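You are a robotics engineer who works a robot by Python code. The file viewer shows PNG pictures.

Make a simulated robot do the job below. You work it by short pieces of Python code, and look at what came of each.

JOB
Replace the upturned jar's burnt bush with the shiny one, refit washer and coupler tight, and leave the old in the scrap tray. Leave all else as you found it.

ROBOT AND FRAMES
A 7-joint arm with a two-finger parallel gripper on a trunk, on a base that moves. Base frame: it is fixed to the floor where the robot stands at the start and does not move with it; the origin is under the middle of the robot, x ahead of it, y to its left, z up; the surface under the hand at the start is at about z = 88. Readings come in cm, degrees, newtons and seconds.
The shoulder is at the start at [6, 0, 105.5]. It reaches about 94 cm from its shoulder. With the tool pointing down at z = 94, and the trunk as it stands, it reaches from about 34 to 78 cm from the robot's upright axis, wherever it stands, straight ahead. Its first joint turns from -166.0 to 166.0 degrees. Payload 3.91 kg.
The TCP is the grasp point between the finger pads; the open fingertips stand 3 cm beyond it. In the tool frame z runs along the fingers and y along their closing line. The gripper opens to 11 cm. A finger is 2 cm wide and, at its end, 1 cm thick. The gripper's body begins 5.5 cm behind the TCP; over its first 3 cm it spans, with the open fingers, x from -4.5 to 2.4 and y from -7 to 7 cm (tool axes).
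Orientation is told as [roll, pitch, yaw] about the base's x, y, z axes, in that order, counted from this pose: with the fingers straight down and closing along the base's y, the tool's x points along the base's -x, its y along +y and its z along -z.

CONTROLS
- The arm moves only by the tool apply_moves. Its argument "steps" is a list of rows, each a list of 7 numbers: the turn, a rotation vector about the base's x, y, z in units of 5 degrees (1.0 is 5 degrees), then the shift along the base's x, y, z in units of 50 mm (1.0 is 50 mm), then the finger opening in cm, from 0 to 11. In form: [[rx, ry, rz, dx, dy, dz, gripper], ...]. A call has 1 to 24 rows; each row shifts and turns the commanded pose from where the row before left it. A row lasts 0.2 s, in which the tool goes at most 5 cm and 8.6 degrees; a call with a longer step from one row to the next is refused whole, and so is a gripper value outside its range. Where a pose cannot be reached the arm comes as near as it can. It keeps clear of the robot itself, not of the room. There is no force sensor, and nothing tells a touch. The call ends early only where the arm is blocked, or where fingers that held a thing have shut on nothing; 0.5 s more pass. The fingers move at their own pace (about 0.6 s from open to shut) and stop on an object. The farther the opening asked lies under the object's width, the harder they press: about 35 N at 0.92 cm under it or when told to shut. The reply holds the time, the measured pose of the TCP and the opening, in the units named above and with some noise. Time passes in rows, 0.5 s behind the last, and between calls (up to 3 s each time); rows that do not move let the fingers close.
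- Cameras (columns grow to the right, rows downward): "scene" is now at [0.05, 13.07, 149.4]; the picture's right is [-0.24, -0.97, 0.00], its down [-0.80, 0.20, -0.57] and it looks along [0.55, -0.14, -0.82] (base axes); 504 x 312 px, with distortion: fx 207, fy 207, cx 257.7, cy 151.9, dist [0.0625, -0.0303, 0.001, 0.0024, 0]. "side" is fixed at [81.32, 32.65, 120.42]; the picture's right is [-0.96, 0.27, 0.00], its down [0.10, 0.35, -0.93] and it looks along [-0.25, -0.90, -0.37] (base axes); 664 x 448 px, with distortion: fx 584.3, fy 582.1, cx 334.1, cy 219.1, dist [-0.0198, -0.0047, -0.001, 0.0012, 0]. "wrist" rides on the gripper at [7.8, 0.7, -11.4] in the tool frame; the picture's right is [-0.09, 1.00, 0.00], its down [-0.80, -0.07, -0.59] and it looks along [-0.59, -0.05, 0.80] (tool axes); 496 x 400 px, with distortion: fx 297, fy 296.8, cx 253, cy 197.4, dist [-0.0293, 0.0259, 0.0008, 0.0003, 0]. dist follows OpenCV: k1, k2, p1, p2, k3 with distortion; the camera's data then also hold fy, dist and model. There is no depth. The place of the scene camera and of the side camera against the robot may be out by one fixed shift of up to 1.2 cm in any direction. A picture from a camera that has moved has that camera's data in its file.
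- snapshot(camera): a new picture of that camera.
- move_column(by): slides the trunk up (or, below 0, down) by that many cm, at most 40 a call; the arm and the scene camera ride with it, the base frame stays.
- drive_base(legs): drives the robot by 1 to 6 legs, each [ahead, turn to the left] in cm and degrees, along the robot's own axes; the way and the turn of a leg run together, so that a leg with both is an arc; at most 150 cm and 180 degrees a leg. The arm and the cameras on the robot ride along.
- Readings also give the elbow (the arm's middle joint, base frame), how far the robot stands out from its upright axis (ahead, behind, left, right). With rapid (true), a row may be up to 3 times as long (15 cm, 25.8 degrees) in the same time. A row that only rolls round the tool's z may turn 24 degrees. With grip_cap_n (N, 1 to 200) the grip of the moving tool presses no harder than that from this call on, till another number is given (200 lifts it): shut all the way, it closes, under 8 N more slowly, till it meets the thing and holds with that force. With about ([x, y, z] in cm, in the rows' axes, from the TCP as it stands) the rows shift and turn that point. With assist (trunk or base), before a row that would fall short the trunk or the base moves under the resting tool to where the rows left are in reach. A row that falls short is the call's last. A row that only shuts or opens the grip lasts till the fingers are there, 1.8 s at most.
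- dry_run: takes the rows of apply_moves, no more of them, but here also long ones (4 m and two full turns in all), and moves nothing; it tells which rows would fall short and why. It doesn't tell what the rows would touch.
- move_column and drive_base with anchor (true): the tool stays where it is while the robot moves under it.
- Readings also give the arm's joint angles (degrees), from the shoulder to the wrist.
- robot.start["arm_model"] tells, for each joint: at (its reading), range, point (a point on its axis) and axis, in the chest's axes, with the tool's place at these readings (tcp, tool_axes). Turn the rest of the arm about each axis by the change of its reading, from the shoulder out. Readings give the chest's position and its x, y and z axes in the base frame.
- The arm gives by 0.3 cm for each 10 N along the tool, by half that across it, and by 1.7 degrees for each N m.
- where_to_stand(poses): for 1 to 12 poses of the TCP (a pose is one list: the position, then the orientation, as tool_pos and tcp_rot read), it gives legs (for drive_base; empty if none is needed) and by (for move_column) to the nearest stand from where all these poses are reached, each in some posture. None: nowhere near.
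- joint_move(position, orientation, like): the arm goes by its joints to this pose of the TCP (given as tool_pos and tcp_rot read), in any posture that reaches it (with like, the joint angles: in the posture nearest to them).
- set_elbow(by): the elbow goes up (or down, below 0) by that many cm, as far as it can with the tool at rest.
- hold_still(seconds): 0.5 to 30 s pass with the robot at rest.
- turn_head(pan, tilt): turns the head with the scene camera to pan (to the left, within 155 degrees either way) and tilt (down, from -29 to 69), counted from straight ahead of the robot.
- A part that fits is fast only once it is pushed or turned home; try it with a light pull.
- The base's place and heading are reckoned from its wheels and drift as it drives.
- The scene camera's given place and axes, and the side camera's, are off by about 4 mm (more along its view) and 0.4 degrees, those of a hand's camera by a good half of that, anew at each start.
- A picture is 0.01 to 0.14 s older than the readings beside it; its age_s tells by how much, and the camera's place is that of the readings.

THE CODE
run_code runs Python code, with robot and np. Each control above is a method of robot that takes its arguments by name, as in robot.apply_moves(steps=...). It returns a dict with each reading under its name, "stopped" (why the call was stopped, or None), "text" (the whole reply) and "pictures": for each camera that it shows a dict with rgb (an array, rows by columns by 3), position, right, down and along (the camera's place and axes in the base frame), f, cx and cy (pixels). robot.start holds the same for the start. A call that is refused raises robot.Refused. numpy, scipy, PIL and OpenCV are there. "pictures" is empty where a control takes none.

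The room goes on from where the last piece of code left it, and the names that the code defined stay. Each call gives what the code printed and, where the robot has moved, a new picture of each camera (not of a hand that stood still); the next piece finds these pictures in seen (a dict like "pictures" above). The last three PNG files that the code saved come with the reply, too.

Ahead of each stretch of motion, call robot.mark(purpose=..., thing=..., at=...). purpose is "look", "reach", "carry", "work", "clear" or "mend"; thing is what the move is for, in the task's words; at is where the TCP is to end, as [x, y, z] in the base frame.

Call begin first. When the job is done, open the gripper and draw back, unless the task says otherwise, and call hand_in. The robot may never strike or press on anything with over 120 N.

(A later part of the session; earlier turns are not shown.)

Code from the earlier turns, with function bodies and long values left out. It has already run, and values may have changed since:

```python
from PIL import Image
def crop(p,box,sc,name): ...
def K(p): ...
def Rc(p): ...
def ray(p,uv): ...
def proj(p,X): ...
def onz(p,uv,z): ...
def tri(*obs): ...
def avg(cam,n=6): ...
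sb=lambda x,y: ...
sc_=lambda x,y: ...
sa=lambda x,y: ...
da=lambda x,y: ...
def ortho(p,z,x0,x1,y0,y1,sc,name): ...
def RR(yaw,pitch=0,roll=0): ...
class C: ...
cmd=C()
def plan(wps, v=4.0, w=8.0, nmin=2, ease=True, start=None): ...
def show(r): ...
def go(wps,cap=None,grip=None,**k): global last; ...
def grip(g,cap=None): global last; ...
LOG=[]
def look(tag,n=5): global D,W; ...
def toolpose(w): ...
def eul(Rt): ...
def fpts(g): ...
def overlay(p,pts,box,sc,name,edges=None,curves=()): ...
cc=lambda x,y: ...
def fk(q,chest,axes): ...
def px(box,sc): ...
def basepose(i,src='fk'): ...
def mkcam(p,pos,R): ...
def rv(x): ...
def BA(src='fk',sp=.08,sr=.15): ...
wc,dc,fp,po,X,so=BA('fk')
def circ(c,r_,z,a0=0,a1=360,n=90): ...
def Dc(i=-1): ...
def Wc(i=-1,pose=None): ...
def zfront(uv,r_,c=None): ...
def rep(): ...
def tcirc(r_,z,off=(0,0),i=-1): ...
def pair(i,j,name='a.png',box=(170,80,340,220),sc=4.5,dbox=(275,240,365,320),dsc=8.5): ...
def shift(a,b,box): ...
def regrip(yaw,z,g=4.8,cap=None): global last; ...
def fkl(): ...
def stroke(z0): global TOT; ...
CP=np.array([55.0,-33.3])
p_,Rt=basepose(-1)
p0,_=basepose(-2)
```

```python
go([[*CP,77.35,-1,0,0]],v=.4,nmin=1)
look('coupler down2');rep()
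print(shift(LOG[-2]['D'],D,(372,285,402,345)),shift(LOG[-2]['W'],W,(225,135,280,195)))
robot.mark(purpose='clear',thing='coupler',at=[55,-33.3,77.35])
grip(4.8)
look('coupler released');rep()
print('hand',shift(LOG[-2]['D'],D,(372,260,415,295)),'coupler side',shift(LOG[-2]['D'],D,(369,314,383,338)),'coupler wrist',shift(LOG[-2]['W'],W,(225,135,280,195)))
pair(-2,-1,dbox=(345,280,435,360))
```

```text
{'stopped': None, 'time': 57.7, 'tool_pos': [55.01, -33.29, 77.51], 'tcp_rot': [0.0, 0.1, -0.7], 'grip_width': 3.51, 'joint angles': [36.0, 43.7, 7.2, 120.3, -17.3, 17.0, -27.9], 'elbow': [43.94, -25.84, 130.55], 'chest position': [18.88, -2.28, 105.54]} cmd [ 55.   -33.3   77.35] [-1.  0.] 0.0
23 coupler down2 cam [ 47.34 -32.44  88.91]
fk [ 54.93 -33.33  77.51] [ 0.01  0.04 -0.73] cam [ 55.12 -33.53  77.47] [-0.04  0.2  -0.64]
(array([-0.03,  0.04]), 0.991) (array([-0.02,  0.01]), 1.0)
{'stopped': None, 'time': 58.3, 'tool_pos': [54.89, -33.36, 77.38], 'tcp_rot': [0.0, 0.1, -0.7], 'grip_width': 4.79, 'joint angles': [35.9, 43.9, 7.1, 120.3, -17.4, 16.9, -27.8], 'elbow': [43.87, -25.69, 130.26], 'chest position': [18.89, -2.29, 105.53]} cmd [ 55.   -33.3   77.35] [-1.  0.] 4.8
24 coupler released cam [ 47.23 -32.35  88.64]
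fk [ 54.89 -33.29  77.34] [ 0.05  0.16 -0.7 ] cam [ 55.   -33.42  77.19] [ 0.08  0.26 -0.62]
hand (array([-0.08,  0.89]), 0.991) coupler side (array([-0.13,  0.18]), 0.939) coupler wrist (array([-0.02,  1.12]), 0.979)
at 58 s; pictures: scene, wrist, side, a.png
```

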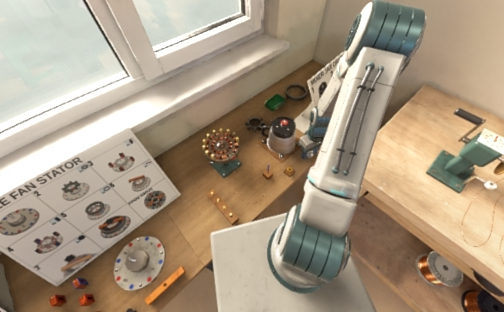

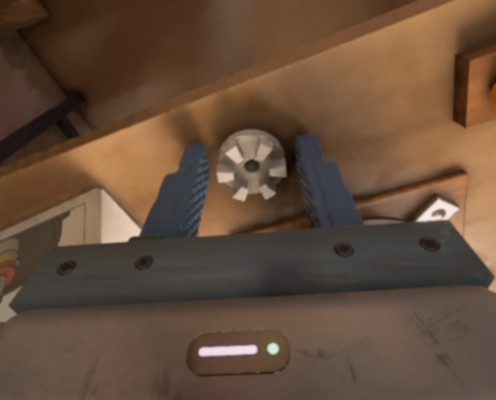

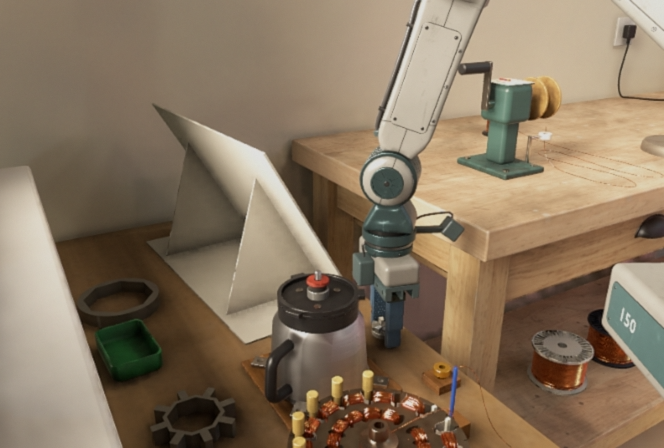

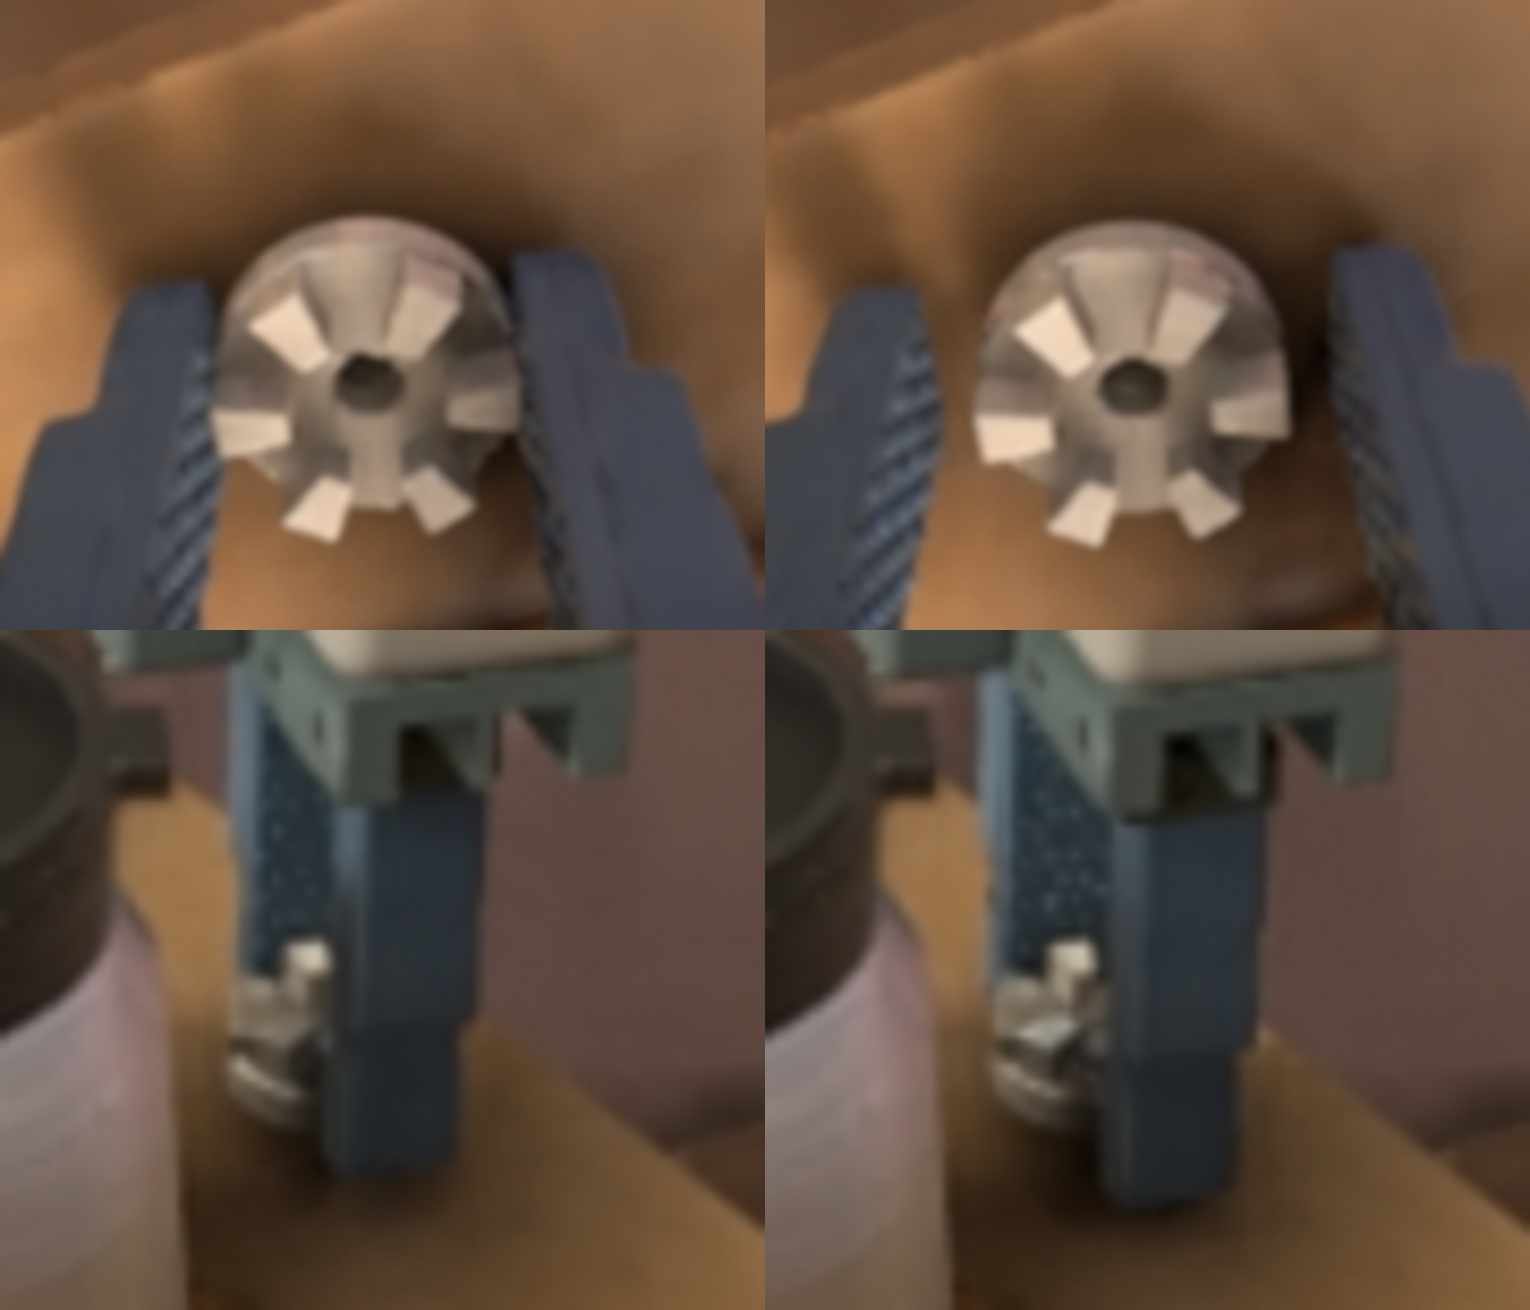

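```python
Dm=dict(dc);Dm['rgb']=np.mean([LOG[i]['D']['rgb'] for i in (21,22,23,24)],0).round().astype(np.uint8)
A2=np.array([66.39,-26.52])
cs=[circ(A2,1.3,87.88),circ(A2,1.3,87.48,-14,166),circ(A2,1.3,86.68,-14,166),circ(A2,1.0,86.68,-14,166),circ(A2,1.3,85.68,-14,166),circ(A2,4.8,86.2),circ(A2,4.3,86.2),circ(A2,.35,89.0),circ(A2,.4,87.88,-14,166)]
a=overlay(Dm,None,(297,264,339,306),20,None,curves=cs);b=overlay(Dm,None,(297,264,339,306),20,None)
Image.fromarray(np.hstack([a,b])).save('a.png')
col=Dm['rgb'][266:304,315:319].astype(float).mean(1)
for v,c_ in zip(range(266,304),col): print(v,c_.round(),round(zfront((317,v),1.3),2))
overlay(Wc(20),None,(215,85,290,150),13,'b.png',curves=[circ(A2,1.3,87.88),circ(A2,1.3,87.48,90,270),circ(A2,1.3,86.68,90,270),circ(A2,1.3,85.68,90,270),circ(A2,.4,87.88)]);
```

```text
266 [161. 146. 124.] 90.19
267 [156. 142. 120.] 90.06
268 [152. 138. 116.] 89.93
269 [142. 128. 108.] 89.81
270 [133. 120. 103.] 89.68
271 [152. 140. 128.] 89.55
272 [178. 166. 157.] 89.43
273 [167. 155. 146.] 89.3
274 [150. 136. 126.] 89.17
275 [150. 132. 120.] 89.04
276 [152. 132. 121.] 88.92
277 [153. 133. 121.] 88.79
278 [156. 132. 120.] 88.66
279 [154. 116. 104.] 88.53
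280 [135.  72.  57.] 88.4
281 [167.  75.  58.] 88.27
282 [180.  75.  55.] 88.14
283 [174.  68.  49.] 88.01
284 [160.  62.  43.] 87.88
285 [162.  70.  52.] 87.76
286 [152.  74.  59.] 87.63
287 [106.  55.  43.] 87.5
288 [75. 48. 39.] 87.37
289 [64. 51. 44.] 87.23
290 [59. 51. 44.] 87.1
291 [62. 54. 45.] 86.97
292 [99. 92. 81.] 86.84
293 [146. 137. 124.] 86.71
294 [134. 124. 111.] 86.58
295 [123. 113.  99.] 86.45
296 [121. 112.  98.] 86.32
297 [120. 110.  97.] 86.18
298 [119. 110.  97.] 86.05
299 [116. 107.  96.] 85.92
300 [94. 86. 76.] 85.79
301 [59. 52. 43.] 85.65
302 [50. 44. 36.] 85.52
303 [58. 49. 40.] 85.39
at 58 s; pictures: a.png, b.png
```

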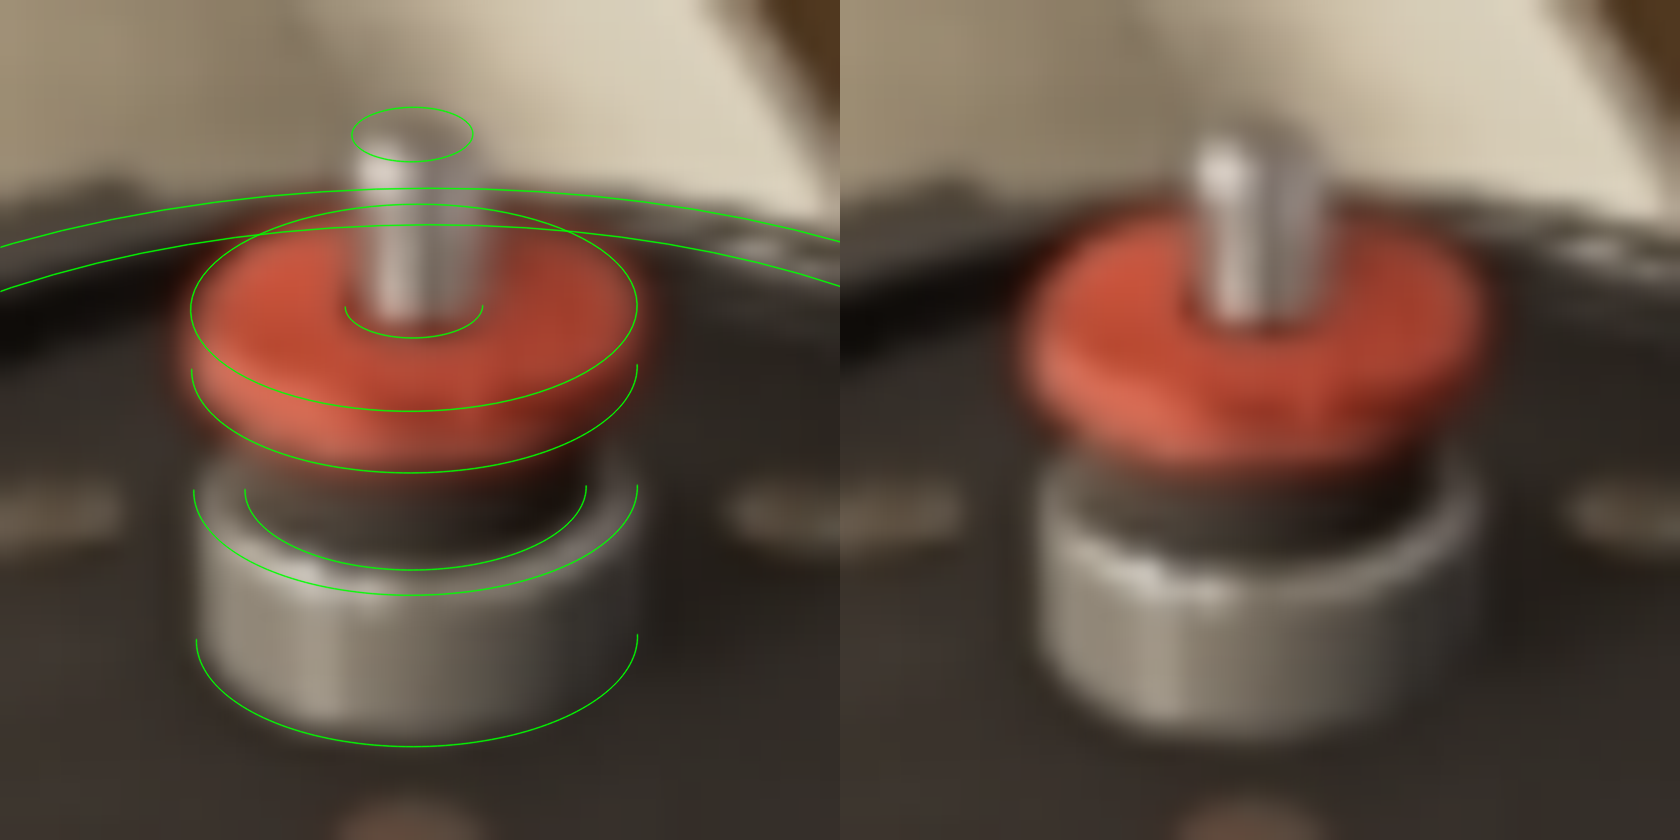

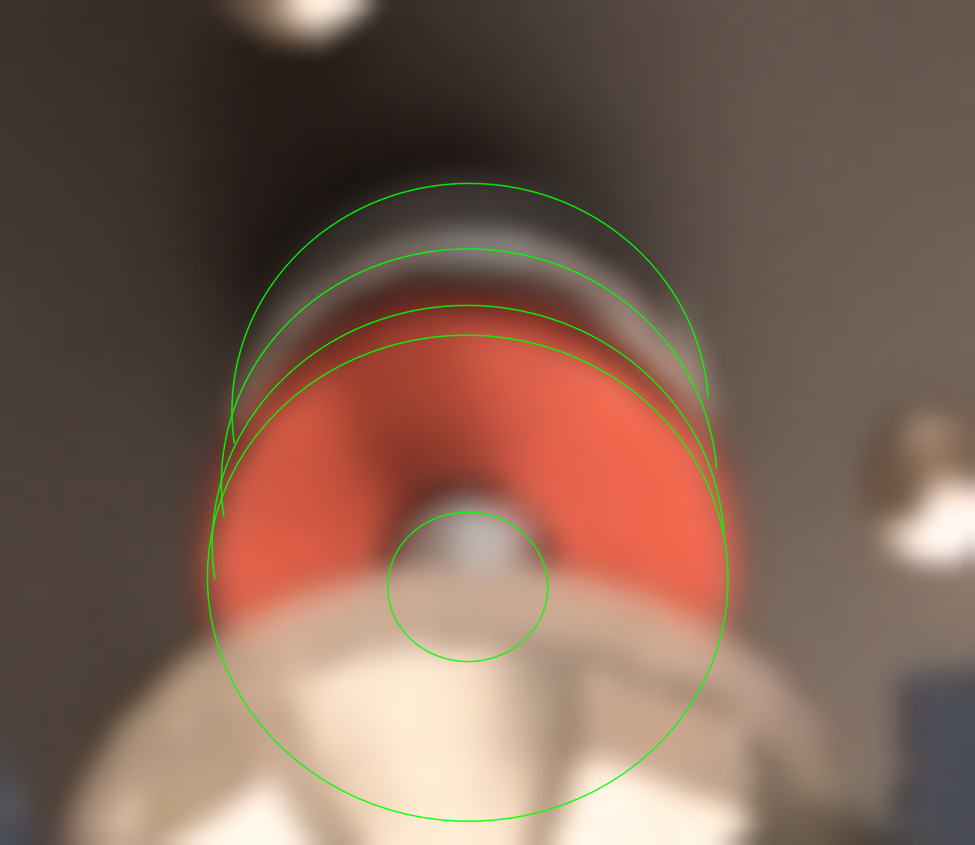

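```python
cmd.p=np.array([54.92,-33.3,77.35])
AX=np.array([66.37,-26.5])
robot.mark(purpose='reach',thing='washer',at=[66.37,-26.5,90.4])
go([[54.92,-33.3,81,-1,0,4.8],[55.2,-33,87,-1,0,4.5],[59.5,-29.5,93.6,-1,0,3.9],[66.2,-26.5,93.2,-1,0,3.9],[*AX,90.42,-1,0,3.9]],v=3.6)
look('at washer');rep()
def fing(g,i=-1):
    p_,Rt=basepose(i);o=[]
    for b in (-1,1):
        o.append(p_+np.array([[1,b*g/2,3],[1,b*(g/2+1),3],[-1,b*(g/2+1),3],[-1,b*g/2,3],[1,b*g/2,3]])@Rt.T)
    return o
overlay(Wc(),None,(180,80,330,210),7,'a.png',curves=[tcirc(1.35,2.52),tcirc(.35,1.42)])
overlay(Dc(),None,(285,245,355,315),13,'b.png',curves=fing(3.9));
```

```text
{'stopped': None, 'time': 60.7, 'tool_pos': [66.38, -26.4, 90.35], 'tcp_rot': [-0.1, 0.1, -0.7], 'grip_width': 4.1, 'joint angles': [27.1, 32.0, 16.4, 111.0, -14.1, 38.9, -15.7], 'elbow': [42.87, -18.37, 135.8], 'chest position': [18.9, -2.29, 105.53]} cmd [ 66.37 -26.5   90.42] [-1.  0.] 3.9
25 at washer cam [ 58.78 -25.45 101.76]
fk [ 66.28 -26.44  90.39] [-0.18  0.09 -0.76] cam [ 66.56 -26.57  90.33] [-0.12  0.16 -0.71]
at 61 s; pictures: scene, wrist, side, a.png, b.png
```

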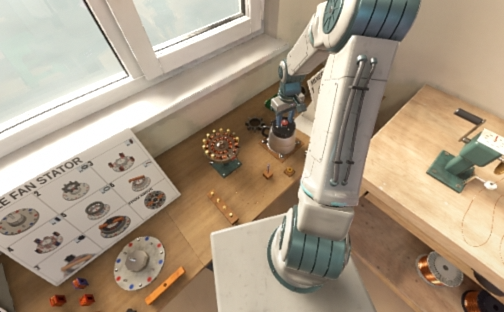

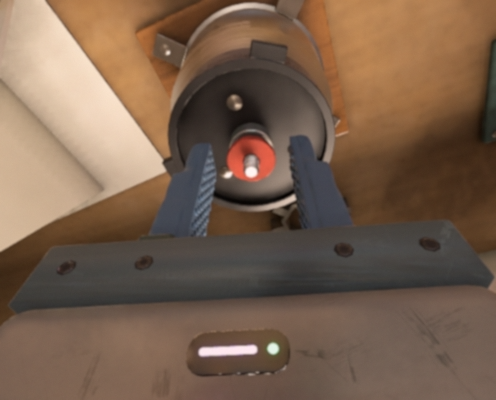

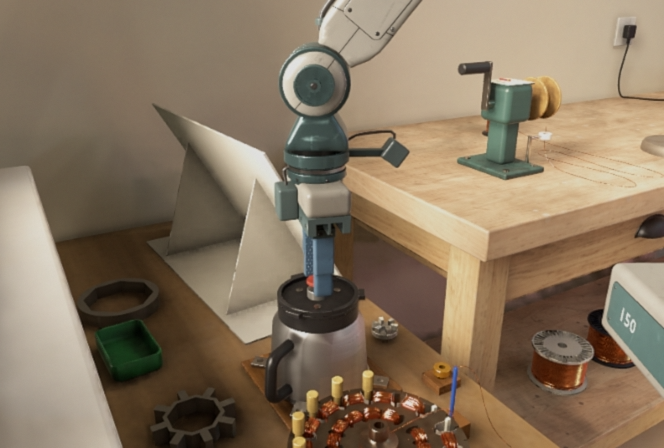

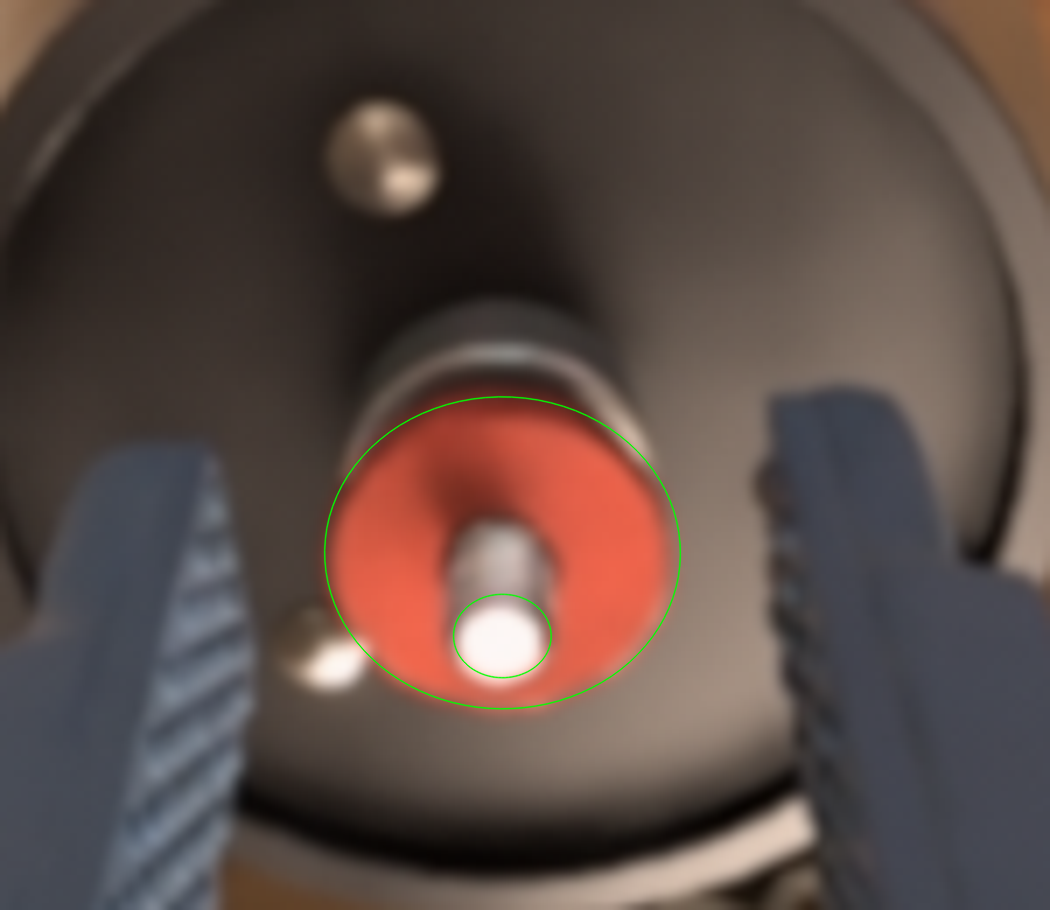

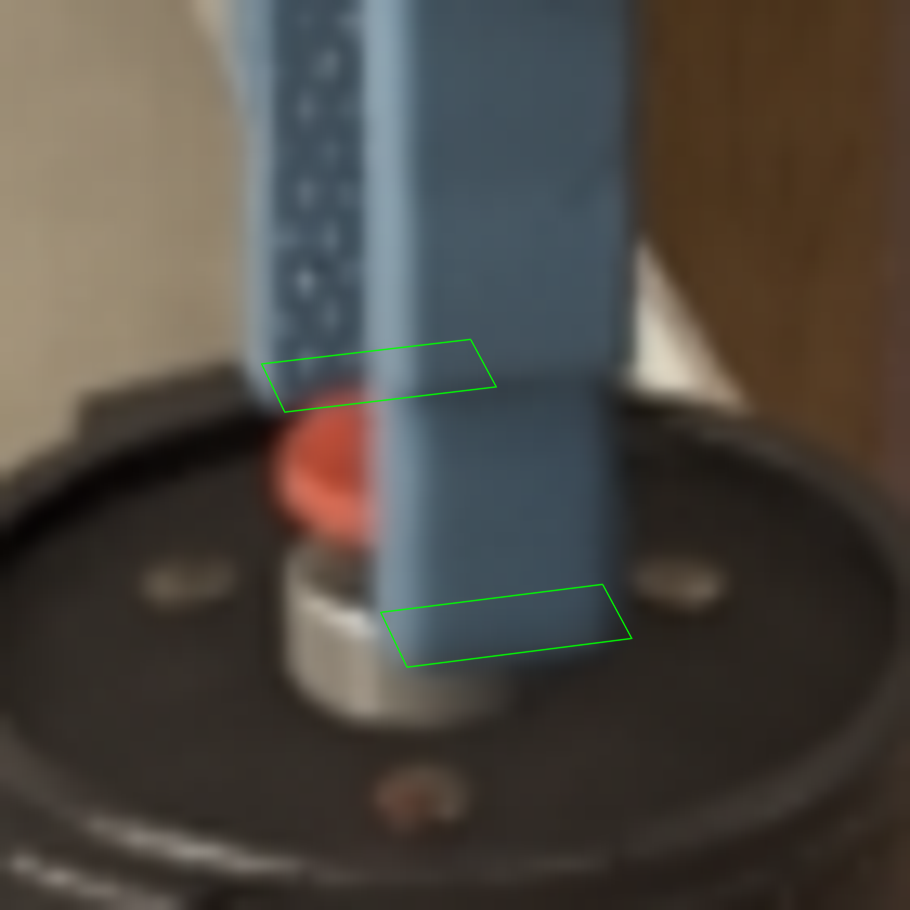

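```python
WP=np.array([53.5,-27.3])
robot.mark(purpose='carry',thing='washer',at=[53.5,-27.3,77.1])
grip(0,cap=15)
look('washer gripped');rep()
go([[*AX,93.4,-1,0,0]],v=1.2)
look('washer lifted');rep()
pair(-2,-1)
```

```text
{'stopped': None, 'time': 62.0, 'tool_pos': [66.37, -26.4, 90.36], 'tcp_rot': [-0.1, 0.1, -0.7], 'grip_width': 2.5, 'joint angles': [27.1, 32.0, 16.4, 111.0, -14.1, 38.9, -15.7], 'elbow': [42.87, -18.37, 135.8], 'chest position': [18.89, -2.29, 105.52]} cmd [ 66.37 -26.5   90.42] [-1.  0.] 0
26 washer gripped cam [ 58.77 -25.45 101.77]
fk [ 66.27 -26.44  90.39] [-0.18  0.08 -0.76] cam [ 66.56 -26.57  90.34] [-0.14  0.14 -0.72]
{'stopped': None, 'time': 63.1, 'tool_pos': [66.53, -26.48, 93.32], 'tcp_rot': [-0.1, 0.0, -0.7], 'grip_width': 2.5, 'joint angles': [27.9, 29.0, 17.4, 109.8, -12.6, 43.0, -17.0], 'elbow': [41.58, -17.7, 136.64], 'chest position': [18.89, -2.29, 105.52]} cmd [ 66.37 -26.5   93.4 ] [-1.  0.] 0.0
27 washer lifted cam [ 58.66 -25.58 104.86]
fk [ 66.4  -26.51  93.43] [-0.21  0.08 -0.73] cam [ 66.45 -26.71  93.44] [-0.2   0.11 -0.67]
at 63 s; pictures: scene, wrist, side, a.png
```

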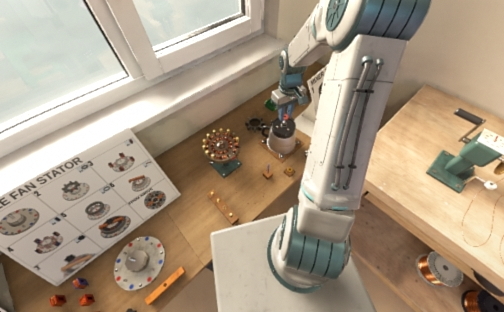

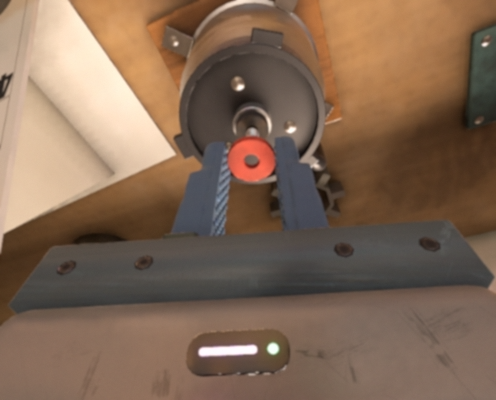

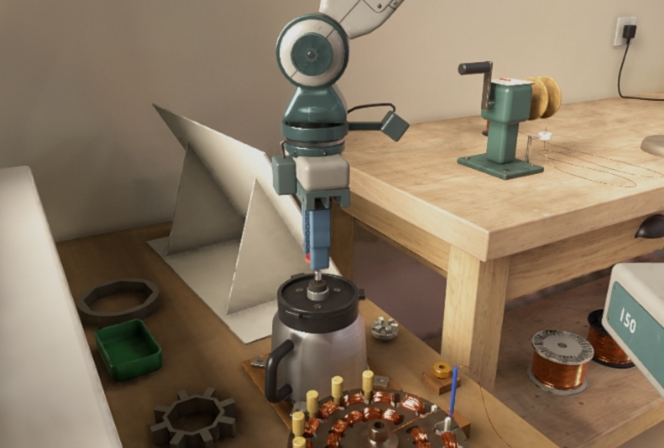

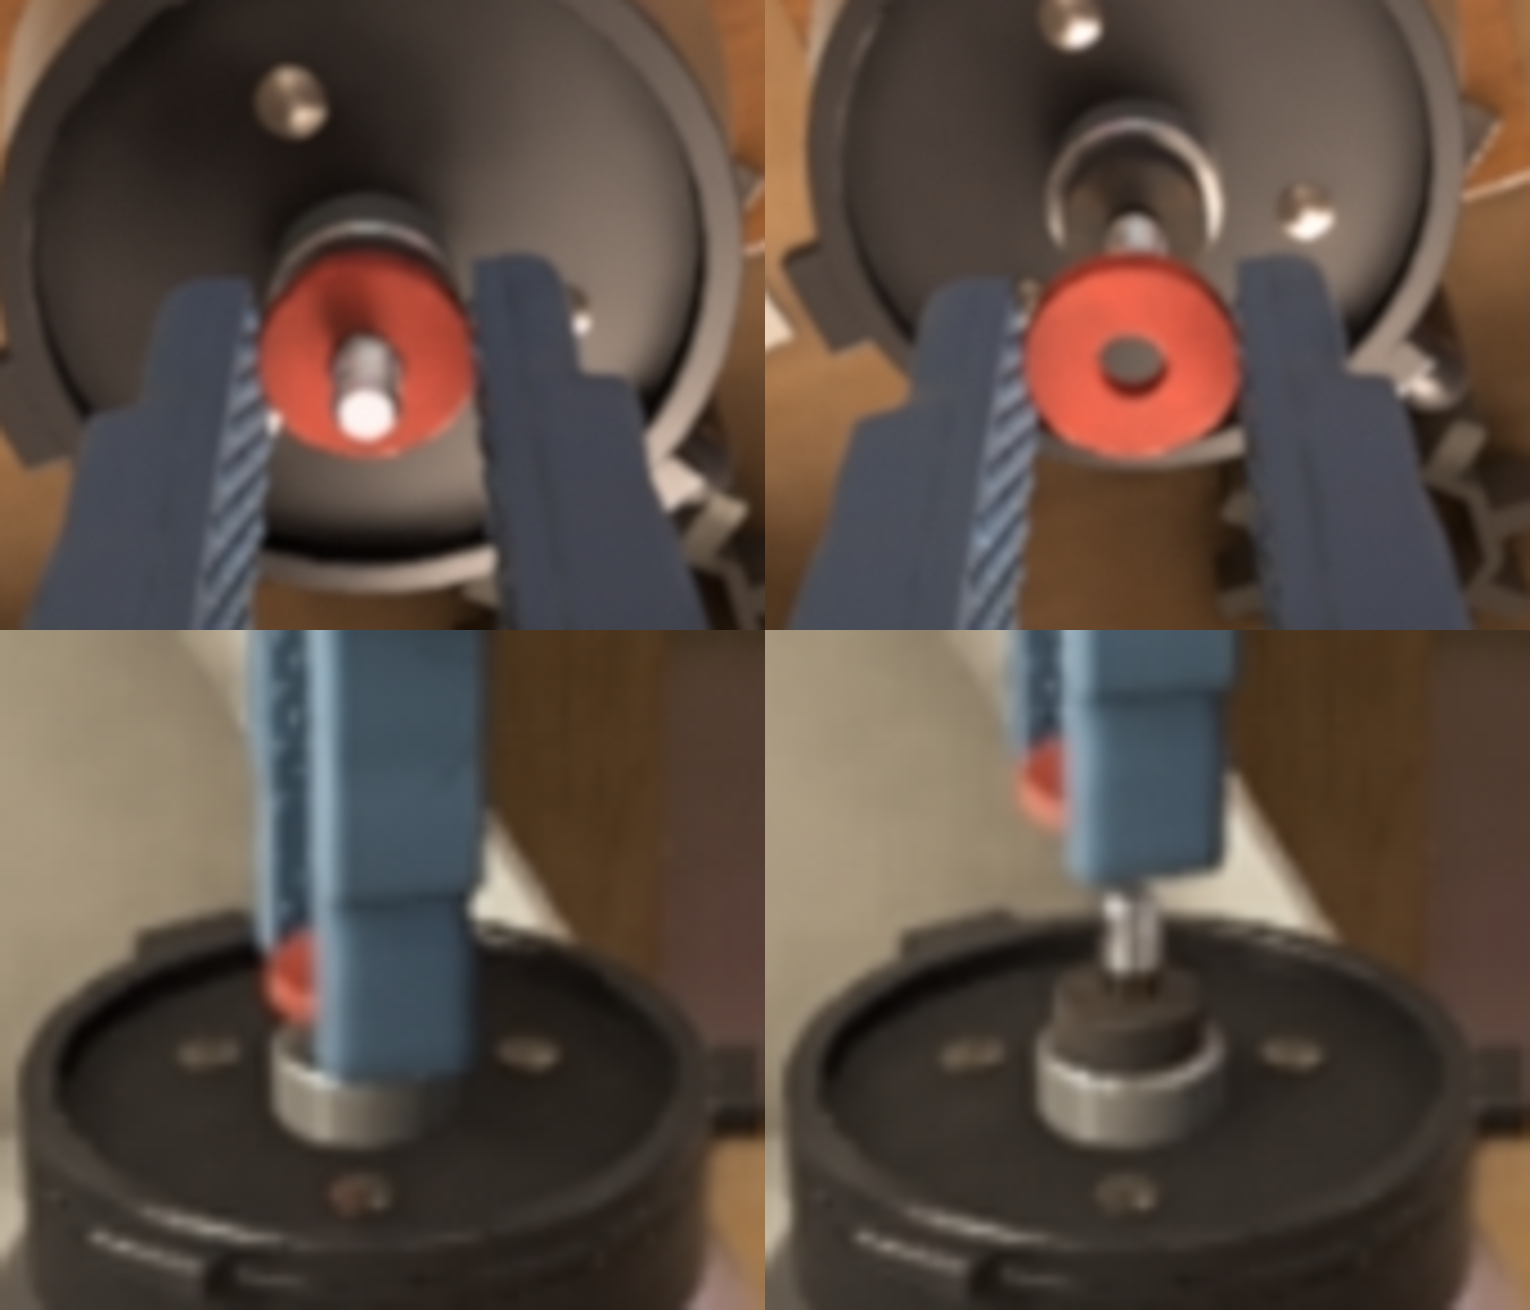

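```python
go([[57.5,-27,92.6,-1,0,0],[53.7,-27.3,86.5,-1,0,0],[*WP,80,-1,0,0],[*WP,77.08,-1,0,0]],v=3.6)
look('washer down');rep()
overlay(Dc(),None,(365,300,465,395),10,'b.png',curves=fing(2.5));
crop(W,(130,60,496,240),4,'a.png')
```

```text
{'stopped': None, 'time': 65.4, 'tool_pos': [53.6, -27.36, 77.04], 'tcp_rot': [-0.2, 0.2, -0.8], 'grip_width': 2.5, 'joint angles': [28.8, 41.5, 4.5, 129.7, -19.7, 9.4, -19.6], 'elbow': [45.52, -22.85, 131.39], 'chest position': [18.86, -2.28, 105.53]} cmd [ 53.5  -27.3   77.08] [-1.  0.] 0.0
28 washer down cam [ 45.8  -26.42  88.36]
fk [ 53.39 -27.3   77.06] [-0.17  0.08 -0.81] cam [ 53.59 -27.57  76.93] [-0.18  0.13 -0.84]
at 65 s; pictures: scene, wrist, side, b.png, a.png
```

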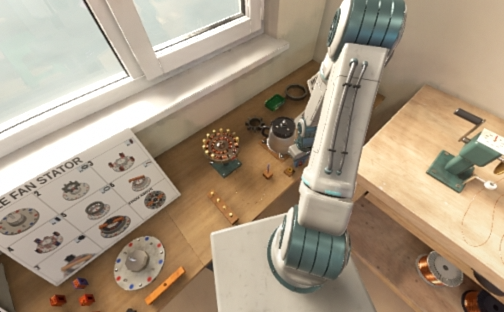

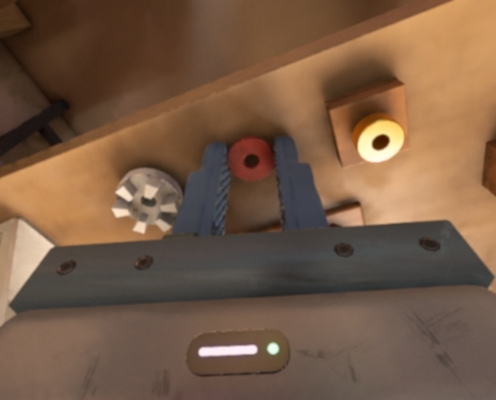

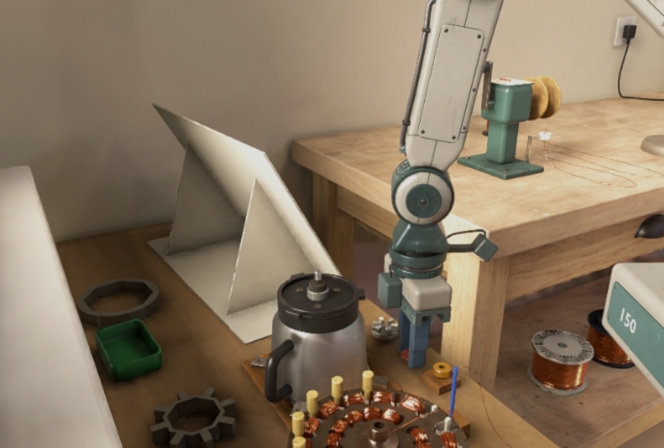

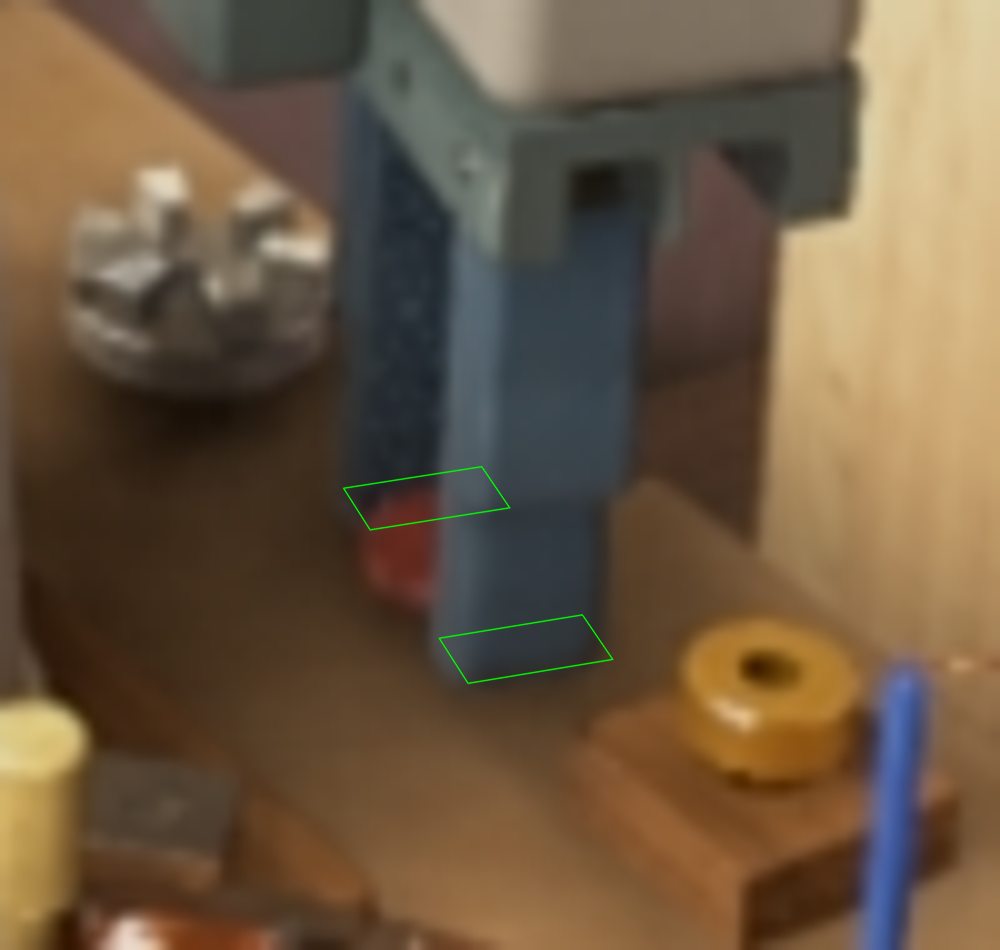

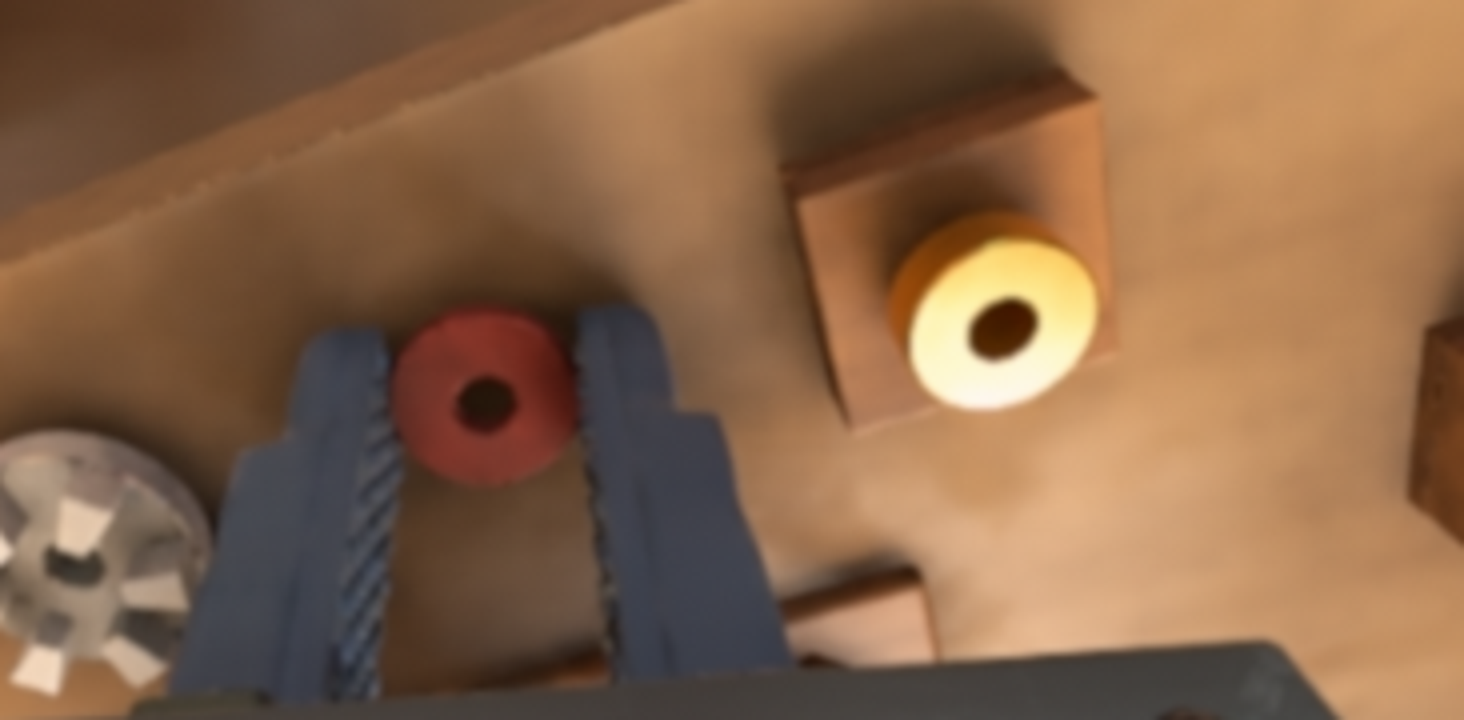

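```python
robot.mark(purpose='clear',thing='washer',at=[53.5,-27.3,77.1])
grip(3.7)
look('washer released');rep()
print('washer wrist',shift(LOG[-2]['W'],W,(236,135,268,185)),'hand',shift(LOG[-2]['D'],D,(395,275,452,325)))
pair(-2,-1,name='c.png',dbox=(370,305,460,385))
robot.mark(purpose='reach',thing='burnt bush',at=[66.37,-26.5,89.87])
go([[*WP,80,-1,0,3.7],[53.7,-27.3,86.5,-1,0,3.7],[58.5,-26.9,93.2,-1,0,3.3],[66.2,-26.5,93,-1,0,3.3],[*AX,89.9,-1,0,3.3]],v=3.6)
look('at old bush');rep()
overlay(Wc(),None,(180,80,330,210),7,'a.png',curves=[tcirc(1.0,2.38),tcirc(.35,.88)])
overlay(Dc(),None,(285,245,355,315),13,'b.png',curves=fing(3.3));
```

```text
{'stopped': None, 'time': 65.9, 'tool_pos': [53.6, -27.35, 77.04], 'tcp_rot': [-0.1, 0.2, -0.8], 'grip_width': 3.69, 'joint angles': [29.0, 41.5, 4.7, 129.7, -19.7, 9.5, -19.7], 'elbow': [45.52, -22.85, 131.39], 'chest position': [18.89, -2.29, 105.52]} cmd [ 53.5  -27.3   77.08] [-1.  0.] 3.7
29 washer released cam [ 45.81 -26.43  88.36]
fk [ 53.41 -27.27  77.05] [-0.03  0.1  -0.76] cam [ 53.59 -27.56  76.93] [-0.09  0.16 -0.81]
washer wrist (array([-1.3 , -1.54]), 0.838) hand (array([-0.  ,  0.13]), 0.992)
{'stopped': None, 'time': 68.4, 'tool_pos': [66.34, -26.53, 89.74], 'tcp_rot': [-0.2, 0.2, -0.8], 'grip_width': 3.35, 'joint angles': [27.6, 32.7, 16.9, 111.1, -15.1, 38.2, -14.9], 'elbow': [43.05, -18.47, 135.47], 'chest position': [18.87, -2.28, 105.53]} cmd [ 66.37 -26.5   89.9 ] [-1.  0.] 3.3
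30 at old bush cam [ 58.55 -25.45 101.22]
fk [ 66.24 -26.55  89.85] [-0.27  0.   -0.84] cam [ 66.34 -26.62  89.8 ] [-0.32  0.12 -0.78]
at 68 s; pictures: scene, wrist, side, c.png, a.png, b.png
```

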